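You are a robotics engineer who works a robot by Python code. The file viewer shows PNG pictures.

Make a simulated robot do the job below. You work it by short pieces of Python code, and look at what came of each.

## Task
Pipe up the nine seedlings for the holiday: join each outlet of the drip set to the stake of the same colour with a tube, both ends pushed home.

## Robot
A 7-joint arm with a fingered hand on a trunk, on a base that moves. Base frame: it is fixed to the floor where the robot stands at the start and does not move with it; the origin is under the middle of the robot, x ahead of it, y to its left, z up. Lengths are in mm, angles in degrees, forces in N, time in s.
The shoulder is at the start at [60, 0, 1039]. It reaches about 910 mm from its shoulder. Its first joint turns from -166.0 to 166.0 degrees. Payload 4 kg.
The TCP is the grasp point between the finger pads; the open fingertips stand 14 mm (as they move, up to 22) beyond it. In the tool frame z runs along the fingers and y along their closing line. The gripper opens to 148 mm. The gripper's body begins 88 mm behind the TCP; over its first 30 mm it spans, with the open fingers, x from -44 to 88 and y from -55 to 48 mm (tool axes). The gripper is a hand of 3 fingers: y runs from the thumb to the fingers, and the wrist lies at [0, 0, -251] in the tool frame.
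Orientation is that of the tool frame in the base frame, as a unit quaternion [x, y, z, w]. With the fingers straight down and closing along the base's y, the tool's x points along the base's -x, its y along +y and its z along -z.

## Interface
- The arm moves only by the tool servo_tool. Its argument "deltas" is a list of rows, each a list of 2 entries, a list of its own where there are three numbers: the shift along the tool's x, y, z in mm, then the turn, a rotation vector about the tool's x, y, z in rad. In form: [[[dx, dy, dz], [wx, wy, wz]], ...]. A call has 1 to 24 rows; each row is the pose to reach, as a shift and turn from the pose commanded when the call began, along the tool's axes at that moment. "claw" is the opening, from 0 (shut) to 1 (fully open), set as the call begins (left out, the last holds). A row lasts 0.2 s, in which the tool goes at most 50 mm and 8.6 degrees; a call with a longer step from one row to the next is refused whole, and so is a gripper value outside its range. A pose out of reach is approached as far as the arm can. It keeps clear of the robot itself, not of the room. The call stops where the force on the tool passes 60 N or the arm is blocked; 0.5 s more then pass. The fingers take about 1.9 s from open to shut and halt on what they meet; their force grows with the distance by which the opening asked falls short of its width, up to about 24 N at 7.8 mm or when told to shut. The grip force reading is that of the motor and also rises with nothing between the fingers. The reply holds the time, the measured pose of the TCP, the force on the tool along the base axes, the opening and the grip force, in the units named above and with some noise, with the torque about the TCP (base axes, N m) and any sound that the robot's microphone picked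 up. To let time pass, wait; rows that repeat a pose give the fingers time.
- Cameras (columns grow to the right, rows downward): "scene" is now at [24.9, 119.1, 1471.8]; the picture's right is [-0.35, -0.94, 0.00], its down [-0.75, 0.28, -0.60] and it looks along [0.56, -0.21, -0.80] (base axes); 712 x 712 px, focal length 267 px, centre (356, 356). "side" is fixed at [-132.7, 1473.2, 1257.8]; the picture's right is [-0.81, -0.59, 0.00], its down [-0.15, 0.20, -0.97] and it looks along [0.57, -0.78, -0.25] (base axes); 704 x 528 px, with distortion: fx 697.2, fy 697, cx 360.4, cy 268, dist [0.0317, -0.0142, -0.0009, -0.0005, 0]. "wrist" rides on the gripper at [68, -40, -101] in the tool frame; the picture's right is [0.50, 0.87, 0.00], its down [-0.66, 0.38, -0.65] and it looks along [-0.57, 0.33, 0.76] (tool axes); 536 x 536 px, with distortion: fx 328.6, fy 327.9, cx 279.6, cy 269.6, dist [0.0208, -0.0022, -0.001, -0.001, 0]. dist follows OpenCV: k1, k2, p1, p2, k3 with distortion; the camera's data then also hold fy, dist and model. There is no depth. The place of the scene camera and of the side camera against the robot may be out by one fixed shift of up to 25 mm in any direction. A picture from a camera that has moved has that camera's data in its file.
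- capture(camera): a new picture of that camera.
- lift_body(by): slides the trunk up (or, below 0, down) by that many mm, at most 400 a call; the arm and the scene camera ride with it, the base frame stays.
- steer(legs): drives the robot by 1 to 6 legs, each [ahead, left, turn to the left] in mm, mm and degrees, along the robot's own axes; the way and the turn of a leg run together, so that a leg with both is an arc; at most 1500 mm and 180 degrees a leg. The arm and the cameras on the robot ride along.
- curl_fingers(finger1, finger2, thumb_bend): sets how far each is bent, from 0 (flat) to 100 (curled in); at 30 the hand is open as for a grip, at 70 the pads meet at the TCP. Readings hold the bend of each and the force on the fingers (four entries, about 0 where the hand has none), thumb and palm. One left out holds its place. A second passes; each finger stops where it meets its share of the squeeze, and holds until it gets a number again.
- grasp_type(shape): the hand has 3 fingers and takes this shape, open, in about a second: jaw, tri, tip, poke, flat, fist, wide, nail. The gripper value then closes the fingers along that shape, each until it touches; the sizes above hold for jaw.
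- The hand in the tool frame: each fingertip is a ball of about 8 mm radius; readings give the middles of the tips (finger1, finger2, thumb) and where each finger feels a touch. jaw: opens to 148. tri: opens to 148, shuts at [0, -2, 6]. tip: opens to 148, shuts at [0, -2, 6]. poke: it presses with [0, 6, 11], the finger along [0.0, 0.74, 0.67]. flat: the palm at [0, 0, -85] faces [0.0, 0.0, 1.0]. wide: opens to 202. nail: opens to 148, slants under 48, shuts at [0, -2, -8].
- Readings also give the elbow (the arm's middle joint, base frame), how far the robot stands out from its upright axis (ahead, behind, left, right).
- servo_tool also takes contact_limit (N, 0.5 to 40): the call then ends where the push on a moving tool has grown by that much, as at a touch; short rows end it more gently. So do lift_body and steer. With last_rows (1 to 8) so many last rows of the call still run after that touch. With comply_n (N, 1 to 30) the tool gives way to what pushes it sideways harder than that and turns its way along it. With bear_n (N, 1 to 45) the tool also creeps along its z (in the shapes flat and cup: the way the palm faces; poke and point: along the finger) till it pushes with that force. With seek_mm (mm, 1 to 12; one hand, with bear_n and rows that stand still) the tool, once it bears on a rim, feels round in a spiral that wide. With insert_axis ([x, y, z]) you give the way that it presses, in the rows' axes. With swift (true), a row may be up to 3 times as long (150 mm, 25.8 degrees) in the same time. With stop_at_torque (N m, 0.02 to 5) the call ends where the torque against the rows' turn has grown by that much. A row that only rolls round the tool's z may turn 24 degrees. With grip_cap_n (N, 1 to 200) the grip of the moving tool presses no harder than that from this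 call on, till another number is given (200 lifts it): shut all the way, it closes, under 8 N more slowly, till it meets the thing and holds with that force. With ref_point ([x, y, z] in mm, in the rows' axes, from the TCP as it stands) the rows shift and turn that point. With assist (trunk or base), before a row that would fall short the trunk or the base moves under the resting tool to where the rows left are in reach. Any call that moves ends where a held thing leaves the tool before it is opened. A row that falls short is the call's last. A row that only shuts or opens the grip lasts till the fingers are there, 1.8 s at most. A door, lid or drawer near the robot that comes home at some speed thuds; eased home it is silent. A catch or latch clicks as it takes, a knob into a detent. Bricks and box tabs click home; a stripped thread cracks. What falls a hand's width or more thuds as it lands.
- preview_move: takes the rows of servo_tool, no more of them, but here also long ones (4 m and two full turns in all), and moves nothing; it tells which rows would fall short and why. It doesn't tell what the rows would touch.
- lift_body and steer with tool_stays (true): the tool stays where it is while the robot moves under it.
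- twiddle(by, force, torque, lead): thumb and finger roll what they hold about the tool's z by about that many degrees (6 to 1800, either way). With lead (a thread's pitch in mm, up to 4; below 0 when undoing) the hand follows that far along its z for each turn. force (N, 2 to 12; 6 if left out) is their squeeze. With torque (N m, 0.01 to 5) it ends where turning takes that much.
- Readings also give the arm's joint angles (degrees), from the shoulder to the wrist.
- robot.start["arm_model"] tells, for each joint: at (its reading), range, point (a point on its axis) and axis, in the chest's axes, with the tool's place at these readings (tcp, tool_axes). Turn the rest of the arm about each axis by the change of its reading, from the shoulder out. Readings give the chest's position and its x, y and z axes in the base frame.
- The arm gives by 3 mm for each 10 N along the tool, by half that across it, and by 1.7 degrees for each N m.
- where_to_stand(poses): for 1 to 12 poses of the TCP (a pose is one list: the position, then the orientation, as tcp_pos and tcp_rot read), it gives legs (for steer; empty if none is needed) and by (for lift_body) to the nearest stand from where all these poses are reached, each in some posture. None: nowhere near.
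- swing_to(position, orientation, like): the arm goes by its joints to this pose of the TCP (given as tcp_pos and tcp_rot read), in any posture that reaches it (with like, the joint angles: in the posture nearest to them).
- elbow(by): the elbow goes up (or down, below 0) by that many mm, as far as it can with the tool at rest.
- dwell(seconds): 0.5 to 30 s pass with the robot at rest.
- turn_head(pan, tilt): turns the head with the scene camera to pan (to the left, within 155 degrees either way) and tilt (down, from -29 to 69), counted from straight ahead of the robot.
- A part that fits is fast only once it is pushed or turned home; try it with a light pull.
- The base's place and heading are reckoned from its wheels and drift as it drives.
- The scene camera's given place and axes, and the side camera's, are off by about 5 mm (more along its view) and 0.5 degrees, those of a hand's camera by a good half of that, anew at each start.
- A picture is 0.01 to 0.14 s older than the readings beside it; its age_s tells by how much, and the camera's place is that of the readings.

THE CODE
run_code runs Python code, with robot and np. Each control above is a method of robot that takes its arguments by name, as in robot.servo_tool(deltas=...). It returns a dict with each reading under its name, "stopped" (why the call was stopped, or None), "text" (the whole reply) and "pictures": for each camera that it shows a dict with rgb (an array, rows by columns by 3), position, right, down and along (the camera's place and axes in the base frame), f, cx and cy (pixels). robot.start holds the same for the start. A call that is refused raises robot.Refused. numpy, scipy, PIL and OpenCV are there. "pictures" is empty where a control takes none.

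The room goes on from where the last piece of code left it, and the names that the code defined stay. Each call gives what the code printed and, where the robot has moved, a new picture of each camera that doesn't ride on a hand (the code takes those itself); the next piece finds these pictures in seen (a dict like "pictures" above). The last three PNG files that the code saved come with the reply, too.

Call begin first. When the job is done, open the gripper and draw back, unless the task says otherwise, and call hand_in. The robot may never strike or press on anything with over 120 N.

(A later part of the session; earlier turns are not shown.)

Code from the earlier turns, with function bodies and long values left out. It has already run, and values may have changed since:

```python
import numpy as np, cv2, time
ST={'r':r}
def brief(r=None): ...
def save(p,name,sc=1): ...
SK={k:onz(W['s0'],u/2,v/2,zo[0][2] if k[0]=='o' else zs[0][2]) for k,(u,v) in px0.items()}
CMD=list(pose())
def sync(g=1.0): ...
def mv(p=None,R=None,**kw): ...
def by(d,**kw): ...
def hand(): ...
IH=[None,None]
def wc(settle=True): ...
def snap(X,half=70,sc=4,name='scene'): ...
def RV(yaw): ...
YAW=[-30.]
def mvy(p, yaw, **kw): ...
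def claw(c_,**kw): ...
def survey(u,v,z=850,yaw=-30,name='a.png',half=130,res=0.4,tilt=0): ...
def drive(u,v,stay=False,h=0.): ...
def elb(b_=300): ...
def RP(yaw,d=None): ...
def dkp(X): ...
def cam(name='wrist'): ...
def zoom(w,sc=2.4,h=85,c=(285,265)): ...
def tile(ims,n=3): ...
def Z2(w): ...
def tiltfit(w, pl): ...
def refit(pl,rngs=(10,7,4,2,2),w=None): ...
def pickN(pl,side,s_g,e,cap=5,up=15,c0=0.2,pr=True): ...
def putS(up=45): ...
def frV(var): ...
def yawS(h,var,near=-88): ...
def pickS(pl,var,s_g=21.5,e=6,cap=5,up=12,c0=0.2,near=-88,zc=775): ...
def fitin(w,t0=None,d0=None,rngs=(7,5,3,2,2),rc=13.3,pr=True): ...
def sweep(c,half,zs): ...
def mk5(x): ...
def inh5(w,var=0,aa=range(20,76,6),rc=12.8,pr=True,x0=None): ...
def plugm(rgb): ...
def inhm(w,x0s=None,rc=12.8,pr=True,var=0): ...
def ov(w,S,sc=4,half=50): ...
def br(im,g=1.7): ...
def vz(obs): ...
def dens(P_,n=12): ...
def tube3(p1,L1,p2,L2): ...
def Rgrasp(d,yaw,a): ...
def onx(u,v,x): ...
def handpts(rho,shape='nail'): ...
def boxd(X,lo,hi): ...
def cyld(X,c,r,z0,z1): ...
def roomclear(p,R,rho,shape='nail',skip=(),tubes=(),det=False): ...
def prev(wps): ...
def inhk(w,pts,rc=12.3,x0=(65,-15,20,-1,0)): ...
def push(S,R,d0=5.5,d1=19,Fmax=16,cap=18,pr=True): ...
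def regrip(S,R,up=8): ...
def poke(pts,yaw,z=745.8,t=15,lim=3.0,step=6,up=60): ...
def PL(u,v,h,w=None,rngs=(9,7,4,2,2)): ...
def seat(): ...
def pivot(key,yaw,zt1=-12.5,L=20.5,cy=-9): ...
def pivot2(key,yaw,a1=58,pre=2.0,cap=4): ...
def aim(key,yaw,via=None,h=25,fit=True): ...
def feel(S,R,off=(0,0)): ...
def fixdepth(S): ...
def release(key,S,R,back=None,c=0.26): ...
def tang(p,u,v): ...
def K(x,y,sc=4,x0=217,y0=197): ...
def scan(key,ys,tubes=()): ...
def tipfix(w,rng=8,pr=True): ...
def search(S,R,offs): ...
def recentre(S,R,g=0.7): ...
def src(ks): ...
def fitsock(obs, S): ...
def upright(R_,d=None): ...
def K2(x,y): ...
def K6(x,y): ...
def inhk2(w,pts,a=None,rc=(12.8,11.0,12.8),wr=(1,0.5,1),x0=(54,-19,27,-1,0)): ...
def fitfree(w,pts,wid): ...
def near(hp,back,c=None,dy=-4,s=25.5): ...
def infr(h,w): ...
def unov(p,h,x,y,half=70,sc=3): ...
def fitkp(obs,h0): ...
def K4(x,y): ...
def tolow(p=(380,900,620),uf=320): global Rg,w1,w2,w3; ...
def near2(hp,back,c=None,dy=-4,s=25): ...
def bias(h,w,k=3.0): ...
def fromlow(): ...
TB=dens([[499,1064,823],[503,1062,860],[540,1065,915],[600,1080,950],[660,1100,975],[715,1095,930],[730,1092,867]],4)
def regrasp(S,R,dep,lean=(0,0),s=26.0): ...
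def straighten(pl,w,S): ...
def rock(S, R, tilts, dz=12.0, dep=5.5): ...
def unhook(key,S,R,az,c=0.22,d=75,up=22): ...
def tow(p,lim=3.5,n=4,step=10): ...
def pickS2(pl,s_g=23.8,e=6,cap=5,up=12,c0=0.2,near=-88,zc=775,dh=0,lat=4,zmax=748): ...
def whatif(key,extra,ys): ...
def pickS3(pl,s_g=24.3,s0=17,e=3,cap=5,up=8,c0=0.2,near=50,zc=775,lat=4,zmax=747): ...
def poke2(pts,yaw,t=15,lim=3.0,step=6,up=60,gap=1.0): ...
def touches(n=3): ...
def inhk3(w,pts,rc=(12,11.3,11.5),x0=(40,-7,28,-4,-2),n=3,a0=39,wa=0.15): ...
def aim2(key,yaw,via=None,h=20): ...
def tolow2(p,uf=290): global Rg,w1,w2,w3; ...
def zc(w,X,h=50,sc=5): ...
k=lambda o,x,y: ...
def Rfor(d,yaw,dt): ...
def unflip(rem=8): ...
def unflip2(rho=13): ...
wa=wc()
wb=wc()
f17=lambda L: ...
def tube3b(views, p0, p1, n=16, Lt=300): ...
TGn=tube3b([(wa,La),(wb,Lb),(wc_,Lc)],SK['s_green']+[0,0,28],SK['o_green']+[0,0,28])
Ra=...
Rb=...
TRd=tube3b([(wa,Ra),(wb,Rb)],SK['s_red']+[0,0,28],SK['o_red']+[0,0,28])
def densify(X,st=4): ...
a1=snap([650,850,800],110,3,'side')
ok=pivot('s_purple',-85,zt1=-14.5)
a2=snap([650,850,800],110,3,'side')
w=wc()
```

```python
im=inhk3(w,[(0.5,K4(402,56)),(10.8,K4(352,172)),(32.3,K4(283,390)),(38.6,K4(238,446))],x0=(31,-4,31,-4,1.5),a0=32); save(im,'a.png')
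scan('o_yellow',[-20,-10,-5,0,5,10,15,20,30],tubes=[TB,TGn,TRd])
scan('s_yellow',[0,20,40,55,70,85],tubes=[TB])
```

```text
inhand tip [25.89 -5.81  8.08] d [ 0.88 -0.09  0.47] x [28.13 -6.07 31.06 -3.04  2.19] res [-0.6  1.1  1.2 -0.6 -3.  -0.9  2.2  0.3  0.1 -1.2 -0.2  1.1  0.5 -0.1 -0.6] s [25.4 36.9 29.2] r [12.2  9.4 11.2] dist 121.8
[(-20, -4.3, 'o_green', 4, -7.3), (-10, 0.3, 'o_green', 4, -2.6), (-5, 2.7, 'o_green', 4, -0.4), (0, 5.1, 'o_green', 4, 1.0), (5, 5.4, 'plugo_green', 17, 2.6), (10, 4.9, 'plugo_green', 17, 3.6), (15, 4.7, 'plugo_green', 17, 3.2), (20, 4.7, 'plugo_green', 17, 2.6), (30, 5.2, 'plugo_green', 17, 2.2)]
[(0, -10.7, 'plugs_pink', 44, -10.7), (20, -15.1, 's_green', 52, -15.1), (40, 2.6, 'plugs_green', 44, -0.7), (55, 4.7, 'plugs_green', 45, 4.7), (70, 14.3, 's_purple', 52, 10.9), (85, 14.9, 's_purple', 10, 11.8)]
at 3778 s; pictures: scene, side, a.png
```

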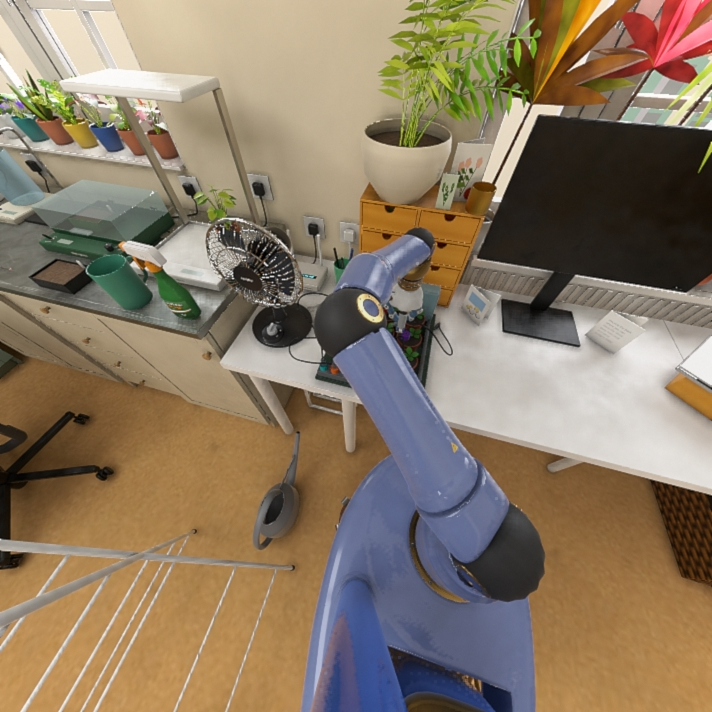

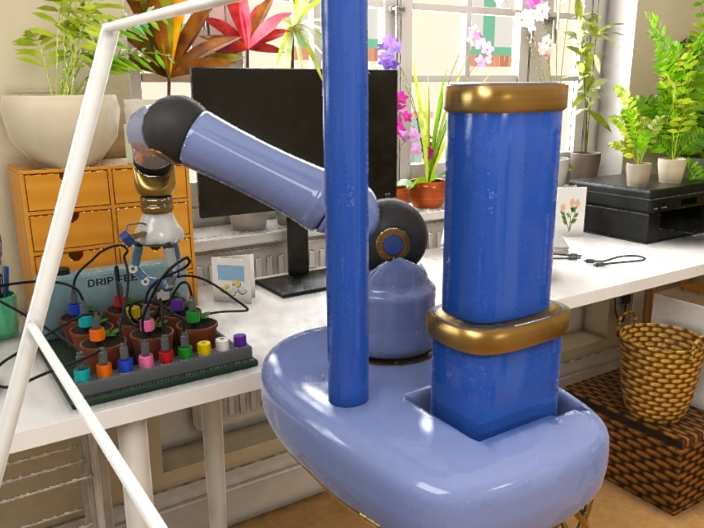

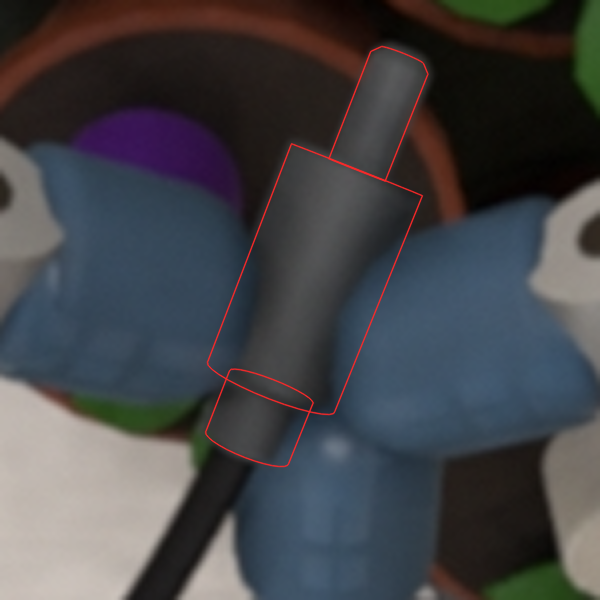

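```python
ims=[]
mvy([650,915,905],-85,step=10,quiet=True); mvy([640,830,915],-85,step=15,quiet=True); ims.append(snap([640,760,800],110,3,'side'))
mvy([600,730,900],-40,step=15,quiet=True); ims.append(snap([600,700,800],110,3,'side'))
drive(-70,760,stay=True)
mvy([520,730,890],5,step=15,quiet=True); ims.append(snap([560,700,800],110,3,'side')); ims.append(snap([560,720,780],83,4,'scene')[:660,:660])
hand(); brief(); save(tile(ims,2),'a.png'); save(br(wc()['rgb'],1.3),'b.png',1.3)
```

```text
base (array([-70.18, 761.06]), 0.373741199121028) None
  tips [[7.4, 7.0, -8.9], [-5.2, 6.9, -9.8], [0.0, -14.2, -7.3]] ff [11.2, 10.6, 0.0, 0.1, 13.8, 0.0] gf 12.4 touch [[4.3, 2.9, -7.4], [-3.1, 3.0, -7.9], [-0.3, -9.9, -6.1]] F [ 0.29 -0.42 -0.2 ]
t 3792.0 pos [519.49 732.17 888.6 ] F [ 0.29 -0.42 -0.2 ] w 7.3 gf 12.4 q [-27, 48, -52, 83, 39, 68, -124] stop None
at 3793 s; pictures: scene, side, a.png, b.png
```

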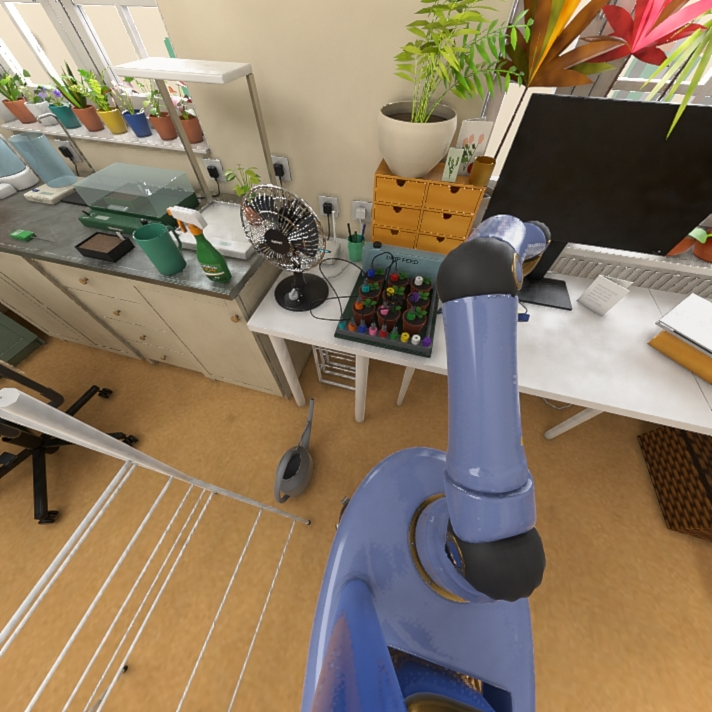

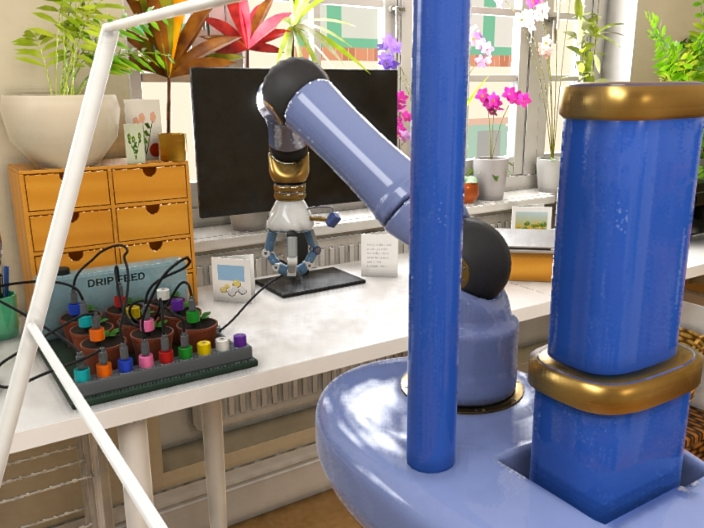

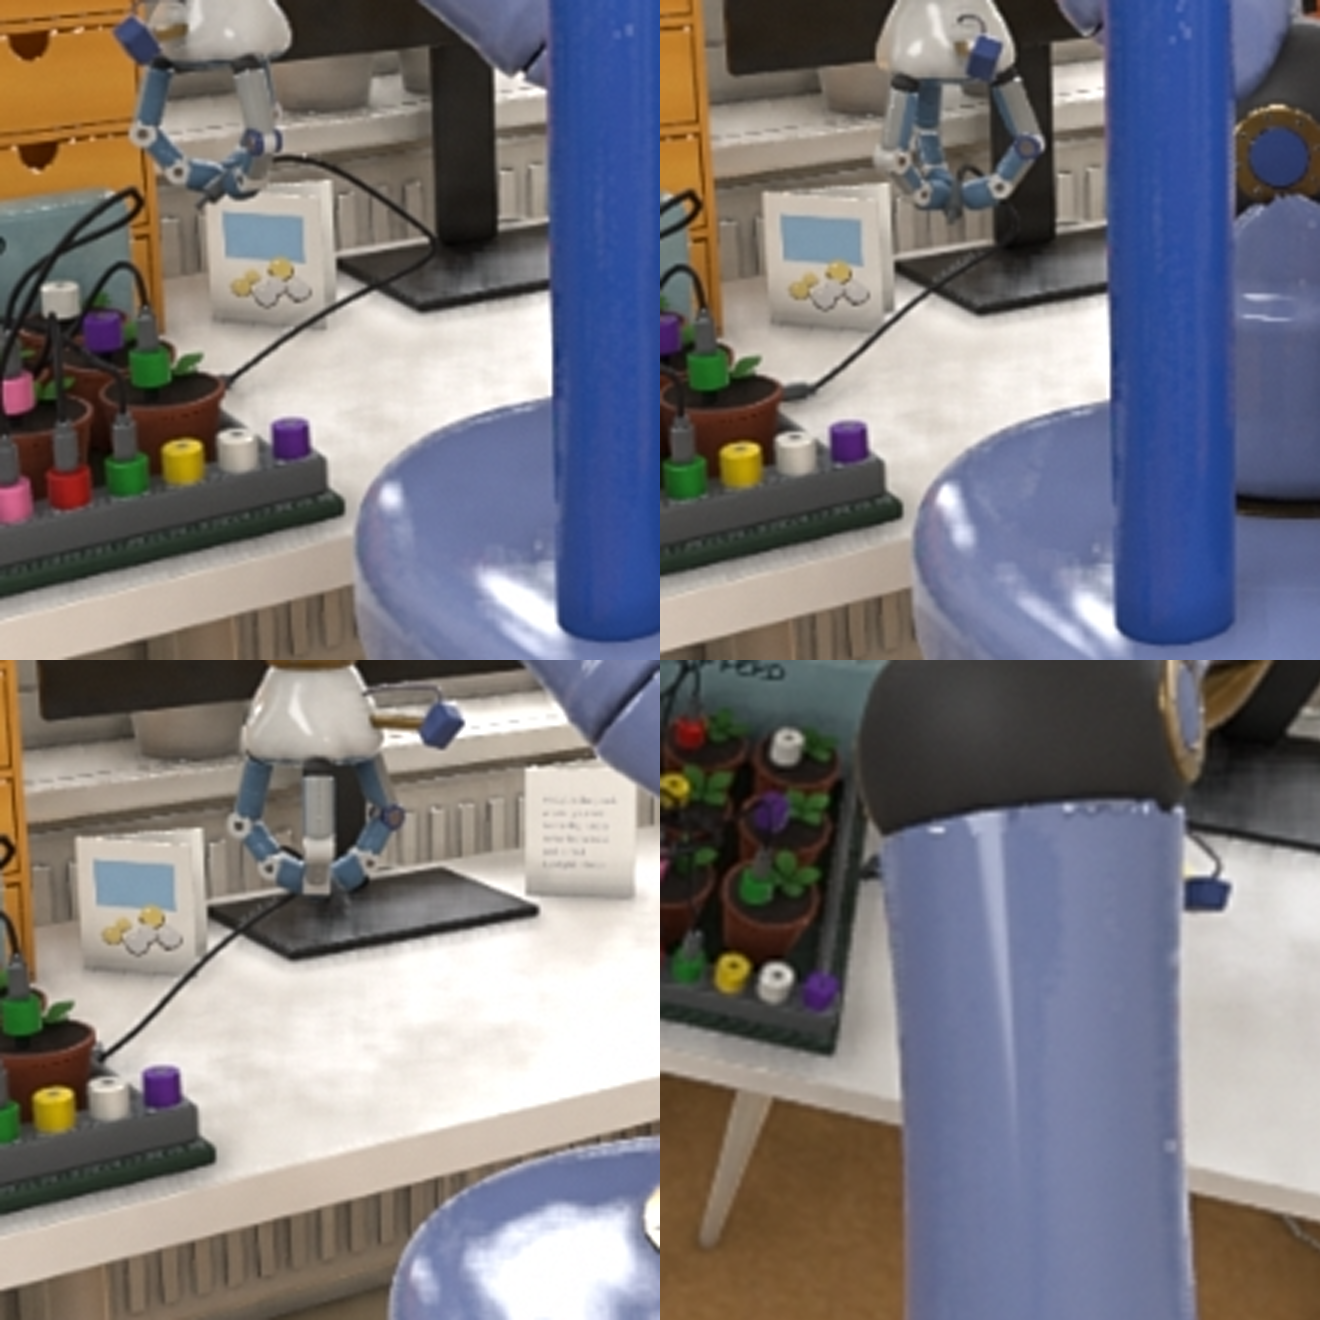

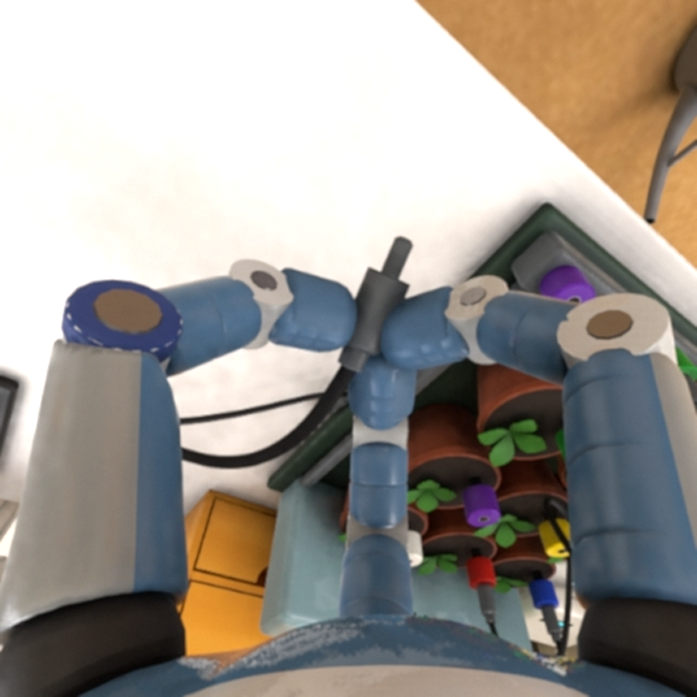

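```python
ims=[]
mvy([510,660,880],10,step=15,quiet=True); ims.append(snap([560,700,800],110,3,'side'))
R=RP(10); YAW[0]=10
r=mv([490,690,840],R,ref=IH[0],step=15,astep=4); ims.append(snap([520,700,800],110,3,'side'))
hand(); save(tile(ims,2),'a.png'); save(br(wc()['rgb'],1.3),'b.png',1.3)
```

```text
OFF [ 3.39 -1.63  4.  ] 0.39443738181821464 head pan, tilt: [14.9, 55.1]
t 3793.9 pos [513.39 658.37 884.  ] F [-0.87  0.49 -0.5 ] w 7.2 gf 11.9 q [-19, 49, -50, 82, 39, 67, -136] stop off 
OFF [-3.78  0.24 -4.25] 0.5045441598909035 head pan, tilt: [14.9, 55.1]
t 3798.8 pos [490.48 694.63 862.8 ] F [ 0.82 -0.62 -0.2 ] w 7.0 gf 11.8 q [84, 71, 70, 135, 8, -28, -167] stop off 
  tips [[7.4, 7.0, -8.9], [-5.2, 6.9, -9.8], [0.0, -14.2, -7.3]] ff [11.8, 12.4, 0.1, 0.1, 13.7, 0.0] gf 11.8 touch [[3.7, 3.9, -7.2], [-3.3, 3.3, -7.7], [0.0, -9.2, -7.4]] F [ 0.82 -0.62 -0.2 ]
at 3801 s; pictures: scene, side, a.png, b.png
```

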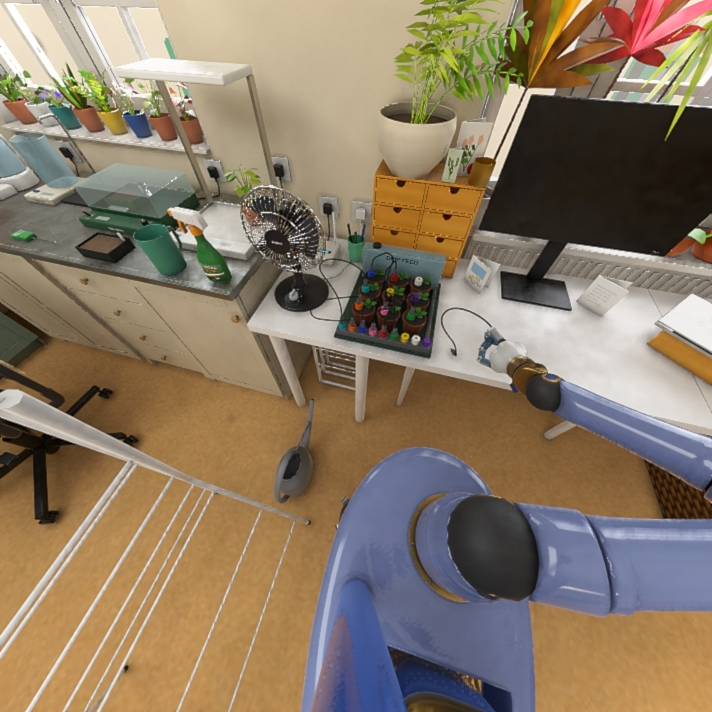

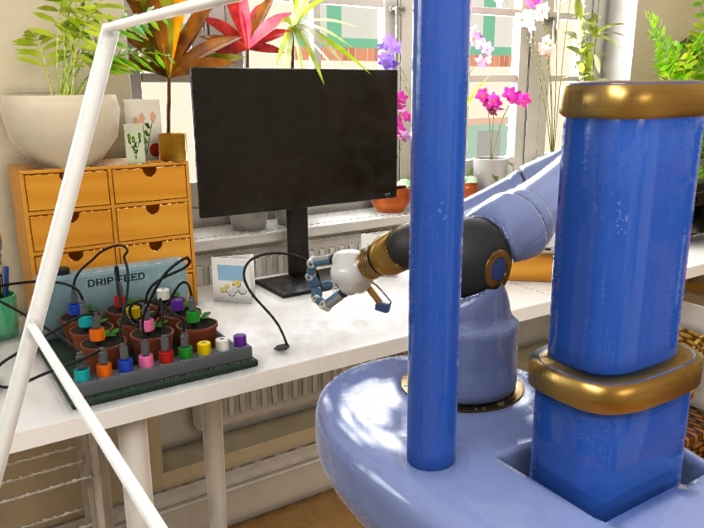

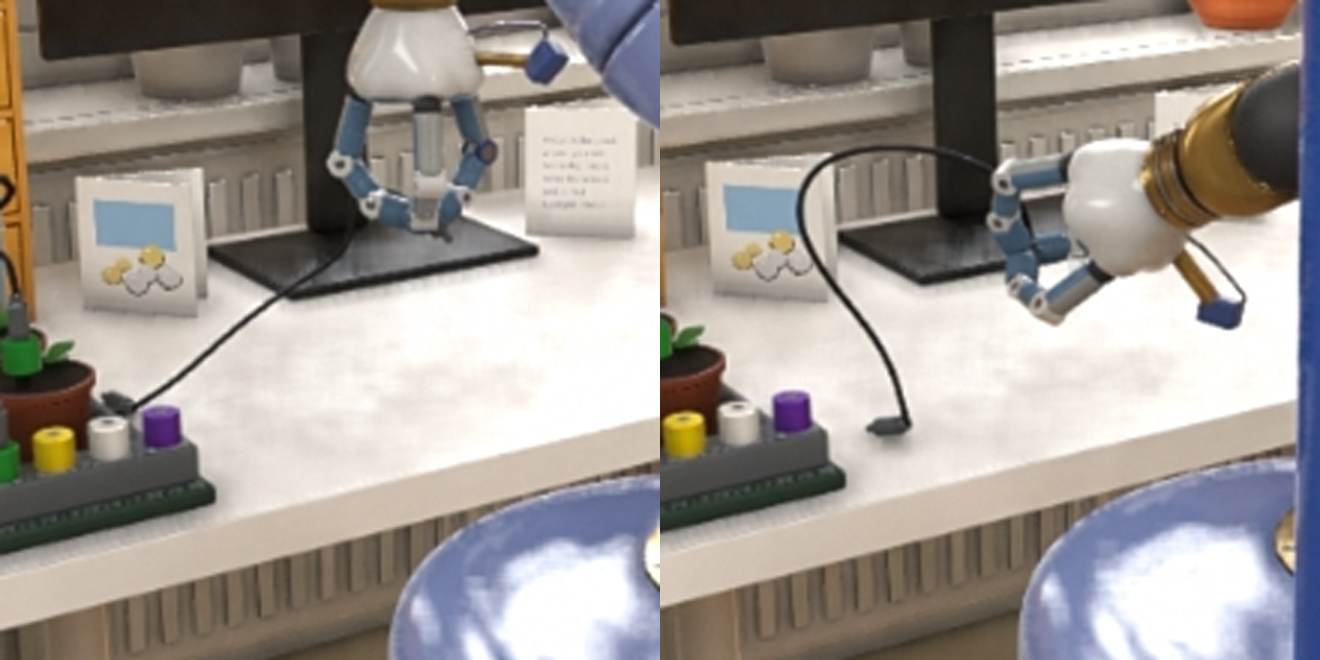

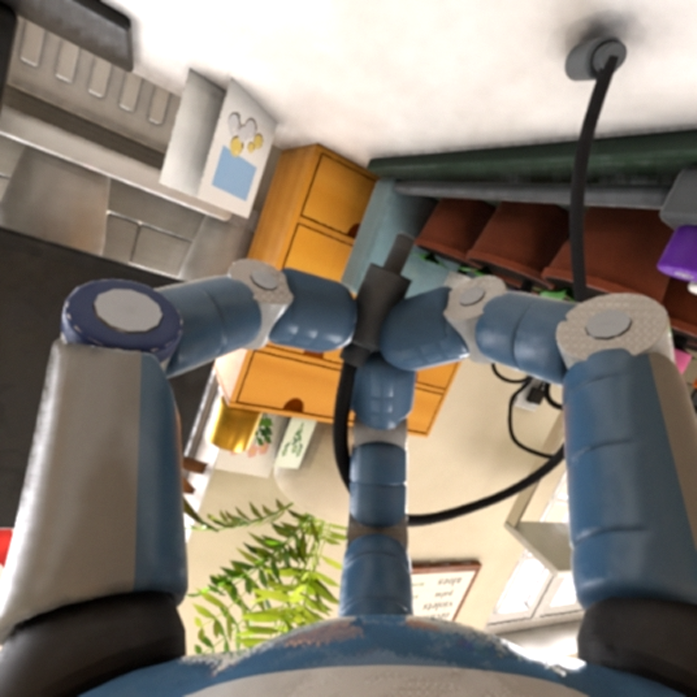

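```python
print(dkp(ST['r']['elbow']))
elb(300); print(dkp(ST['r']['elbow']))
r=mv([540,650,870],RV(-20),step=15,astep=4); YAW[0]=-20
print(dkp(ST['r']['elbow'])); hand()
```

```text
[  59.82  442.13 1129.  ]
t 3803.1 pos [490.03 694.66 863.1 ] F [ 0.51  0.33 -0.2 ] w 6.9 gf 11.3 q [37, 34, 14, 135, -44, -48, -82] stop None 
[ 168.5   637.39 1288.4 ]
t 3807.2 pos [539.85 649.74 870.6 ] F [ 0.59 -0.61 -0.5 ] w 6.7 gf 11.7 q [38, 54, 49, 74, -40, 70, -58] stop None 
[ 228.53  609.58 1206.2 ]
  tips [[7.4, 7.0, -8.9], [-5.0, 5.3, -10.2], [0.0, -14.2, -7.3]] ff [12.0, 11.2, 0.0, 0.0, 13.3, 0.0] gf 11.7 touch [[4.7, 4.5, -7.7], [-2.3, 2.5, -7.7], [-0.6, -10.2, -7.1]] F [ 0.59 -0.61 -0.5 ]
at 3808 s; pictures: scene, side
```

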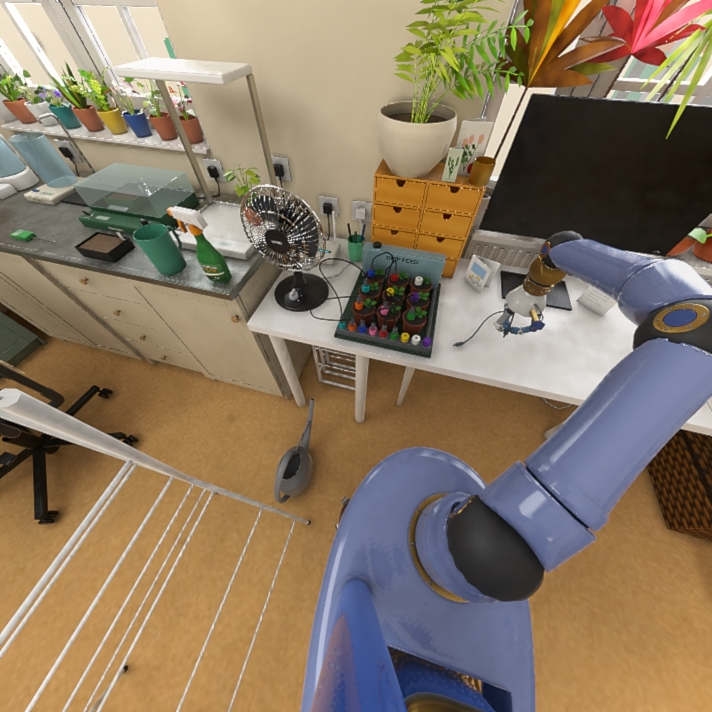

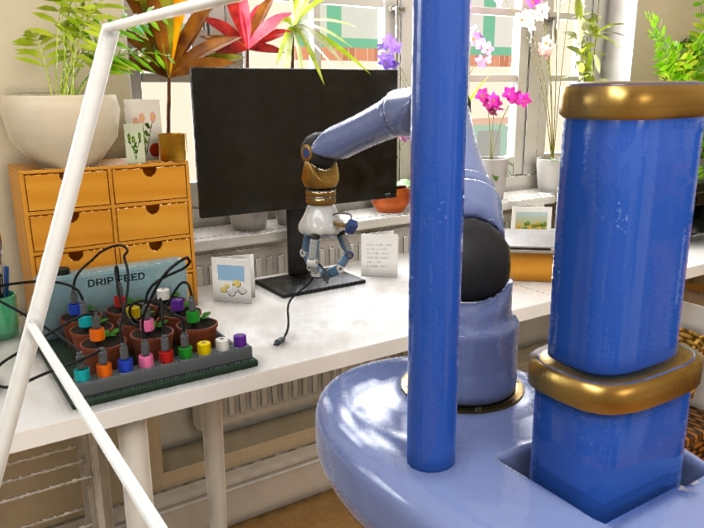

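```python
drive(30,640,stay=True)
mvy([580,560,830],-35,step=15,quiet=True); mvy([580,500,775],-35,step=12,quiet=True)
r=by([0,0,740-CMD[0][2]],step=1.5,contact_limit=2.0)
claw(0.25,grip_cap_n=200); sync(); by([0,0,50],step=12,quiet=True)
survey(640,540,z=890,yaw=-40,half=190,res=0.5)
```

```text
base (array([ 29.98, 643.28]), 0.47374119912102586) None
t 3825.6 pos [580.32 501.99 742.4 ] F [ 0.32 -0.73  1.9 ] w 6.7 gf 12.0 q [43, 57, 39, 92, -45, 48, -40] stop stopped in row 24: the force on the tool changed by as much as was asked; the commanded pose now lies on the row's line, as far along as the tool got
at 3832 s; pictures: scene, side, a.png
```

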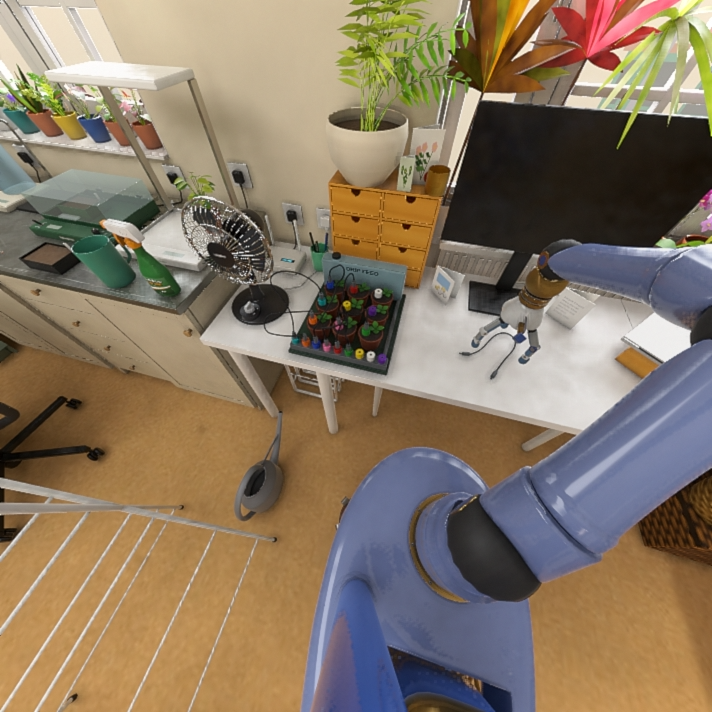

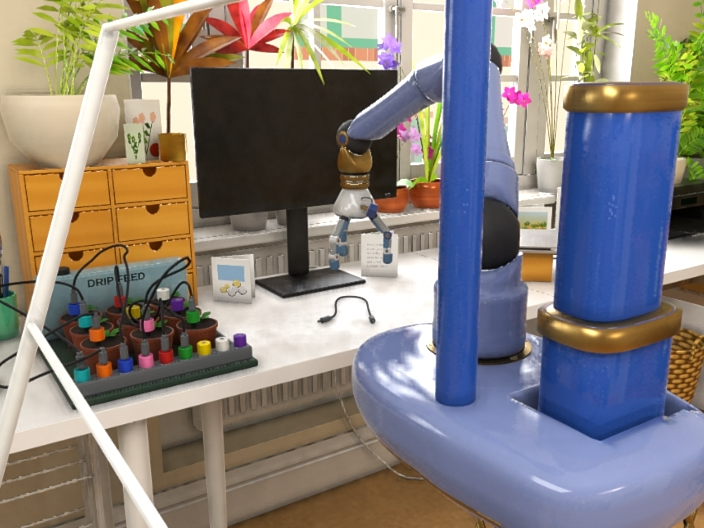

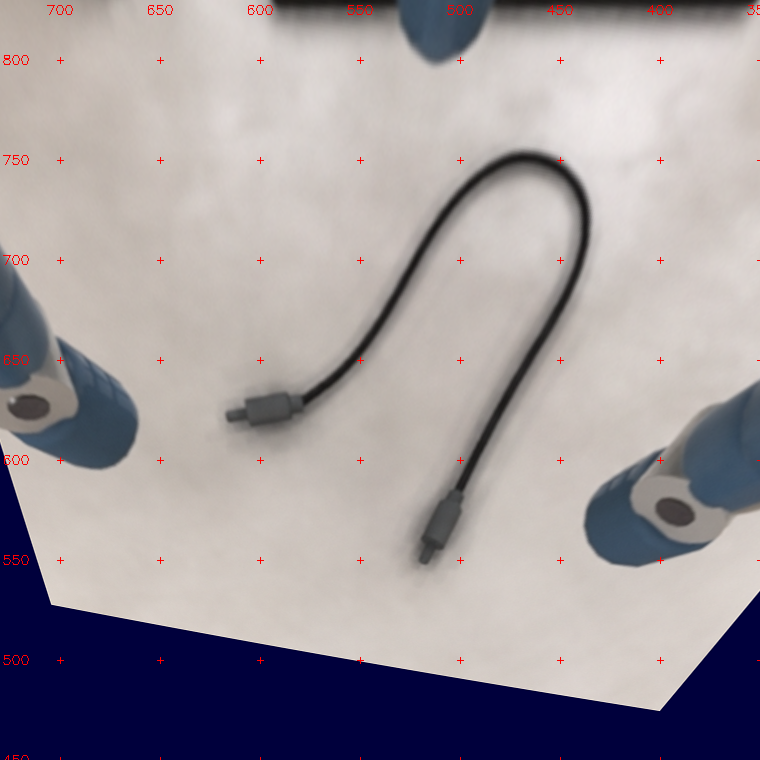

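```python
drive(80,640,stay=True)
pl=PL(622,617,100)
ok=pickS2(pl,s_g=24.9,c0=0.2,near=-80,lat=4.5); print(ok)
if ok: save(br(seat(),1.4),'a.png')
brief()
```

```text
base (array([ 78.6 , 630.89]), 0.47374119912102586) None
plug [621.56 616.91 742.4 ] 100.4 (0.22, [75])
refit [-0.93 -1.02  0.  ] 100.6 (0.23, [120])
t 3842.5 pos [630.7  592.05 737.  ] F [ 0.23 -0.77  0.6 ] w 28.7 gf 0.0 q [32, 55, 34, 94, -32, 44, 4] stop stopped in row 13: the force on the tool changed by as much as was asked; the commanded pose now lies on the row's line, as far along as the tool got 
z1 744.9802690355292
  tips [[20.5, 11.7, -8.2], [-19.2, 11.4, -8.0], [-0.1, -22.8, -7.7]] ff [0.0, 1.1, 0.0, 0.0, 0.0, 0.0] gf 0.0 touch [None, [-20.0, 11.4, -1.3], None] F [ 0.23 -0.77  0.6 ]
  tips [[9.2, 6.5, -9.7], [-6.2, 6.5, -8.4], [-0.2, -16.8, -8.1]] ff [1.8, 4.0, 0.0, 0.0, 5.1, 0.0] gf 4.7 touch [[8.4, 0.1, -5.2], [-3.4, 0.8, -8.0], [0.6, -11.0, -7.5]] F [-0.43  1.23 -0.5 ]
True
  tips [[7.5, 6.0, -10.7], [-3.8, 6.3, -9.3], [0.2, -16.0, -8.0]] ff [8.8, 12.6, 0.0, 0.0, 12.8, 0.1] gf 11.6 touch [[4.9, 1.7, -5.4], [-2.1, 1.7, -6.8], [1.3, -10.4, -6.9]] F [ 0.43  0.51 -0.3 ]
t 3849.7 pos [630.46 593.37 751.7 ] F [ 0.43  0.51 -0.3 ] w 8.5 gf 11.6 q [32, 53, 35, 94, -31, 45, 4] stop None
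at 3850 s; pictures: scene, side, p.png, a.png
```

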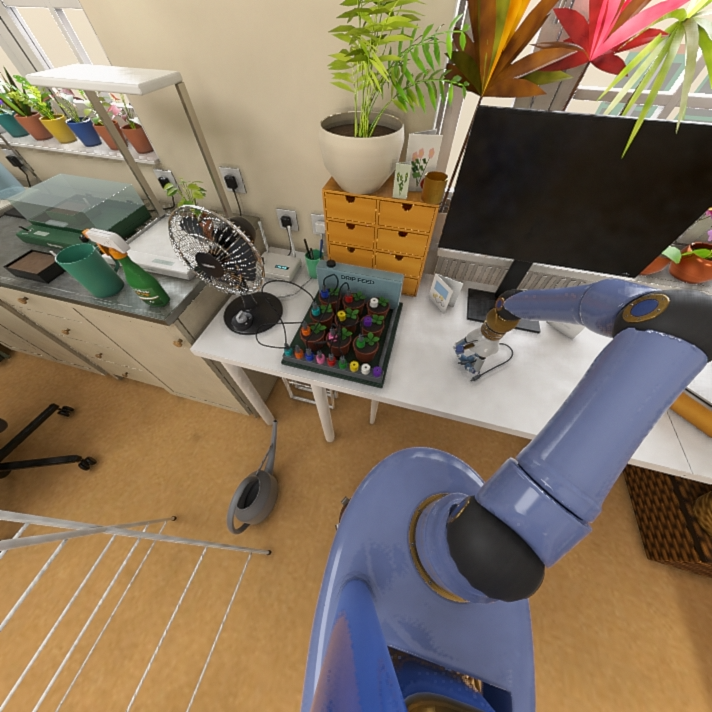

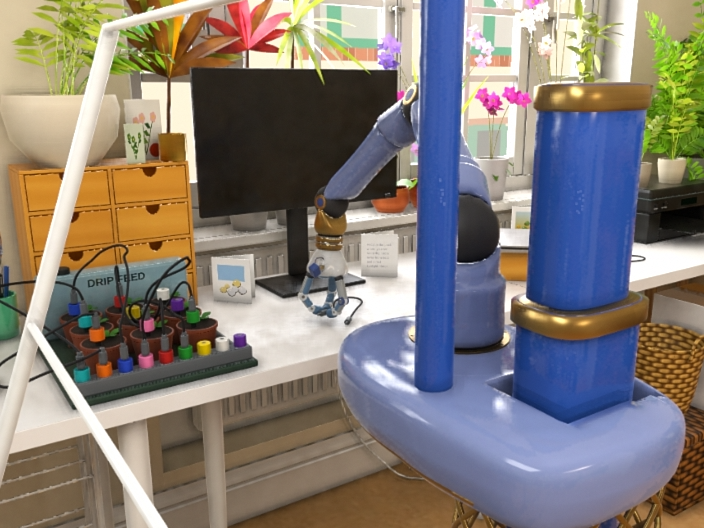

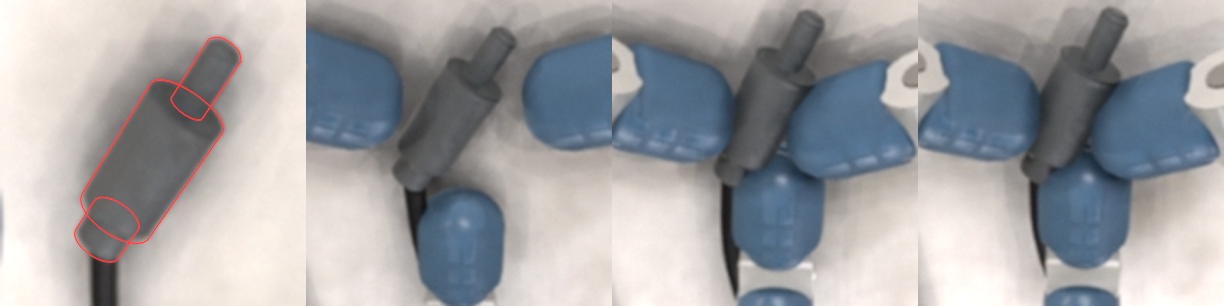

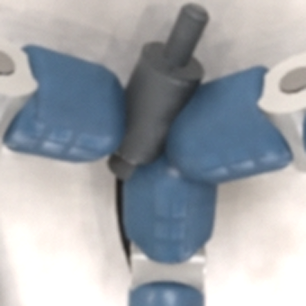

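```python
mvy([610,625,756],-45,step=8,quiet=True); z0=zoom(cam('wrist'),1.8); hand()
putS(45)
survey(620,600,z=860,yaw=-45,half=150,res=0.4); save(br(z0,1.4),'b.png')
```

```text
tips [[7.7, 5.9, -8.5], [-3.8, 6.3, -9.3], [0.2, -16.0, -8.0]] ff [9.0, 12.9, 0.0, 0.0, 12.7, 0.0] gf 12.5 touch [[3.9, 2.1, -5.5], [-2.3, 1.9, -5.8], [1.1, -11.4, -6.8]] F [ 0.25 -0.33 -0.2 ]
t 3854.4 pos [610.28 623.62 736.1 ] F [0.01 0.22 1.  ] w 8.4 gf 12.3 q [29, 52, 37, 102, -45, 42, -12] stop stopped in row 8: the force on the tool changed by as much as was asked; the commanded pose now lies on the row's line, as far along as the tool got
at 3860 s; pictures: scene, side, a.png, b.png
```

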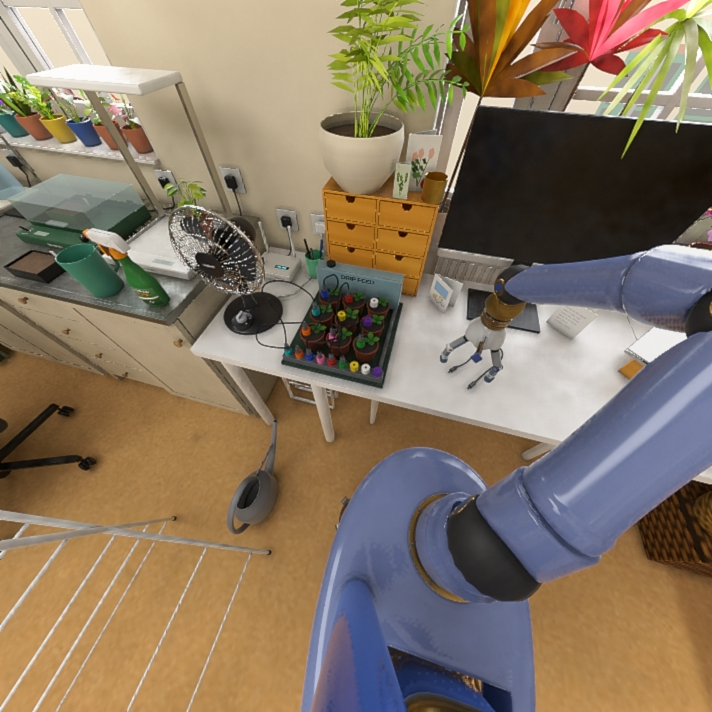

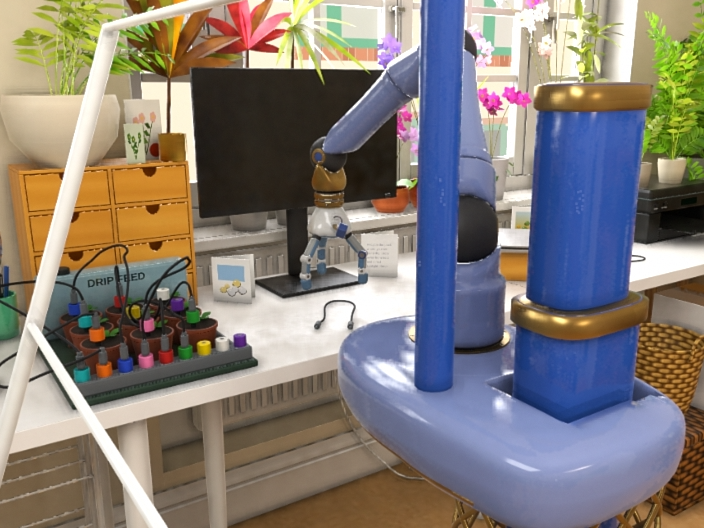

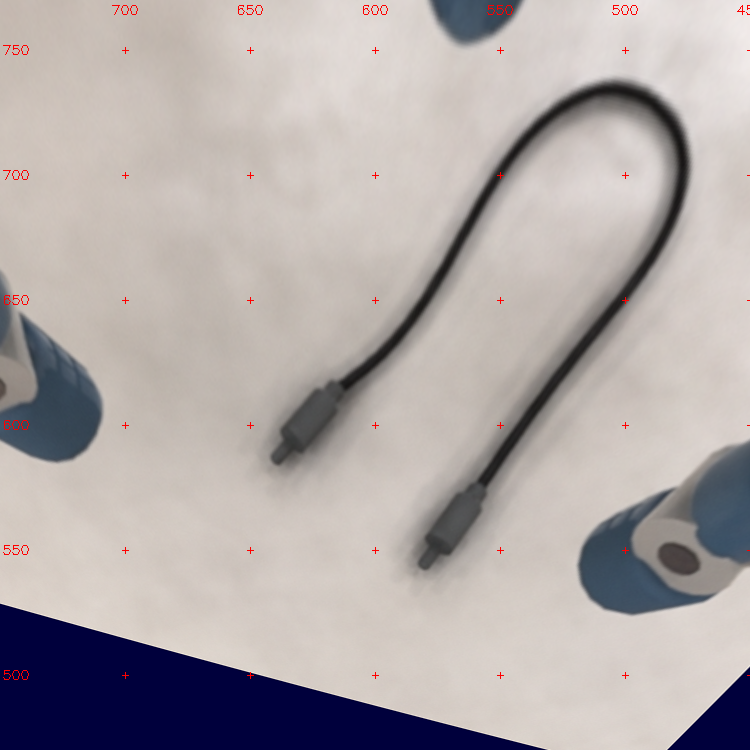

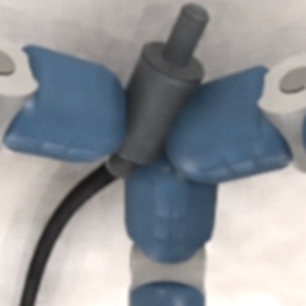

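```python
pl=PL(585,641,139)
ok=pickS2(pl,s_g=24.8,c0=0.2,near=-45,lat=4.5); print(ok)
if ok: save(br(seat(),1.4),'a.png')
brief()
```

```text
plug [585.6  640.44 742.4 ] 139.1 (0.03, [79])
refit [-0.92  1.54  0.  ] 139.1 (0.21, [119])
t 3868.4 pos [606.46 629.37 736.2 ] F [0.31 0.03 3.1 ] w 29.5 gf 0.0 q [31, 55, 40, 98, -40, 47, -22] stop stopped in row 16: the force on the tool changed by as much as was asked; the commanded pose now lies on the row's line, as far along as the tool got 
z1 744.1633808949593
  tips [[20.4, 10.3, -7.5], [-19.0, 10.8, -8.7], [-0.9, -23.2, -8.3]] ff [0.0, 2.2, 0.1, 0.1, 0.1, 0.0] gf 0.0 touch [None, [-20.0, 10.7, -2.0], None] F [0.31 0.03 3.1 ]
  tips [[12.9, 7.0, -8.2], [-10.9, 6.8, -8.9], [-0.2, -15.5, -8.4]] ff [3.1, 2.6, 0.0, 0.0, 5.5, 0.1] gf 4.5 touch [[12.0, 1.0, -7.5], [-8.8, 1.0, -7.9], [-0.5, -11.7, -7.0]] F [ 0.93 -0.14 -0.3 ]
True
  tips [[8.5, 7.1, -9.6], [-10.1, 7.8, -9.1], [-0.1, -15.2, -8.0]] ff [4.6, 5.5, 0.1, 0.0, 8.8, 0.0] gf 8.8 touch [[7.4, 1.2, -5.7], [-7.4, 2.4, -8.2], [0.7, -10.4, -7.0]] F [ 0.92  0.4  -0.1 ]
t 3876.3 pos [608.13 629.78 752.5 ] F [ 0.92  0.4  -0.1 ] w 11.7 gf 8.8 q [32, 54, 41, 98, -39, 49, -23] stop None
at 3876 s; pictures: scene, side, p.png, a.png
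```

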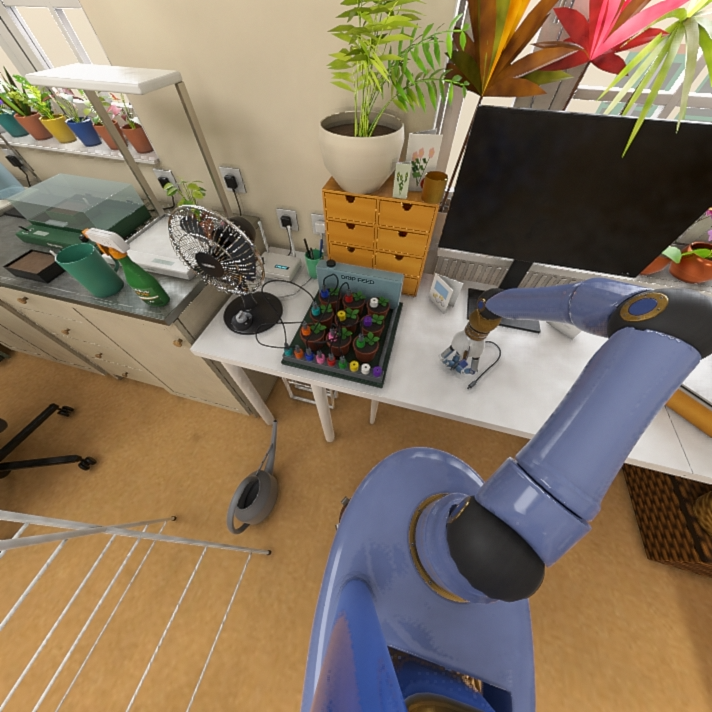

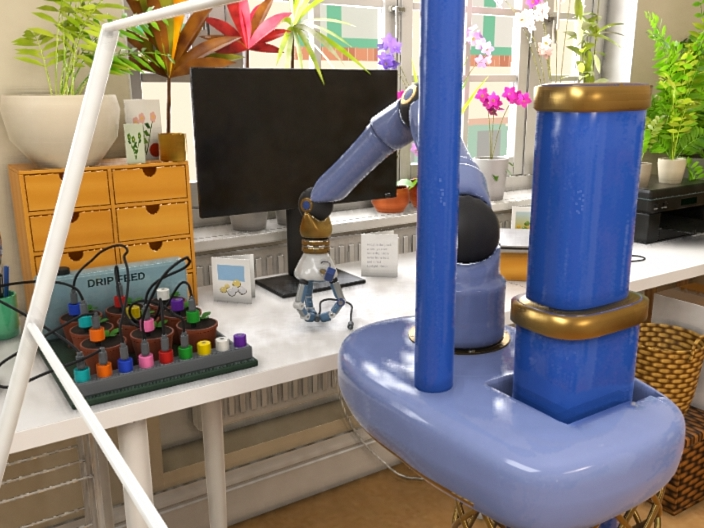

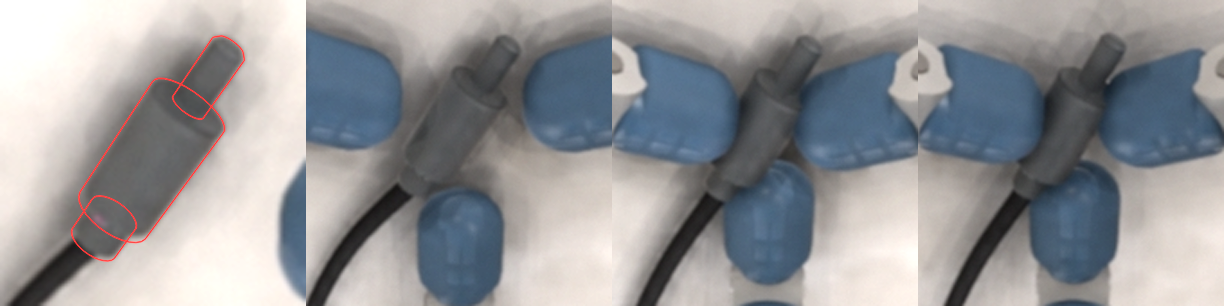

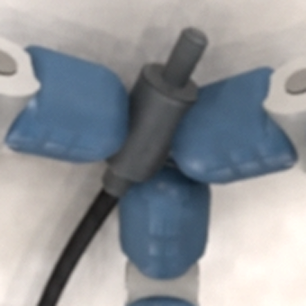

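```python
mvy([660,640,790],-75,step=12,quiet=True)
drive(100,760,stay=True); ims=[]
mvy([680,730,880],-75,step=15,quiet=True); ims.append(snap([630,700,790],110,3,'side'))
mvy([670,840,900],-80,step=15,quiet=True); ims.append(snap([650,800,800],110,3,'side')); ims.append(snap([620,800,790],66,5))
mvy([653,925,900],-85,step=15,quiet=True); ims.append(snap([650,800,800],110,3,'side'));hand()
save(tile(ims,2),'a.png'); save(br(wc()['rgb'],1.3),'b.png',1.3); brief()
```

```text
base (array([ 97.79, 757.43]), 0.47374119912102586) None
  tips [[8.3, 7.7, -9.8], [-7.2, 8.2, -9.3], [-0.2, -15.4, -7.6]] ff [5.3, 6.3, 0.0, 0.0, 9.8, 0.0] gf 8.6 touch [[6.1, 2.2, -6.8], [-5.5, 3.1, -6.6], [1.4, -10.5, -7.0]] F [ 0.71 -0.13 -0.2 ]
t 3893.4 pos [653.84 923.36 900.  ] F [ 0.41  0.07 -0.1 ] w 10.3 gf 8.4 q [6, 39, 35, 86, -24, 62, 30] stop None
at 3894 s; pictures: scene, side, a.png, b.png
```

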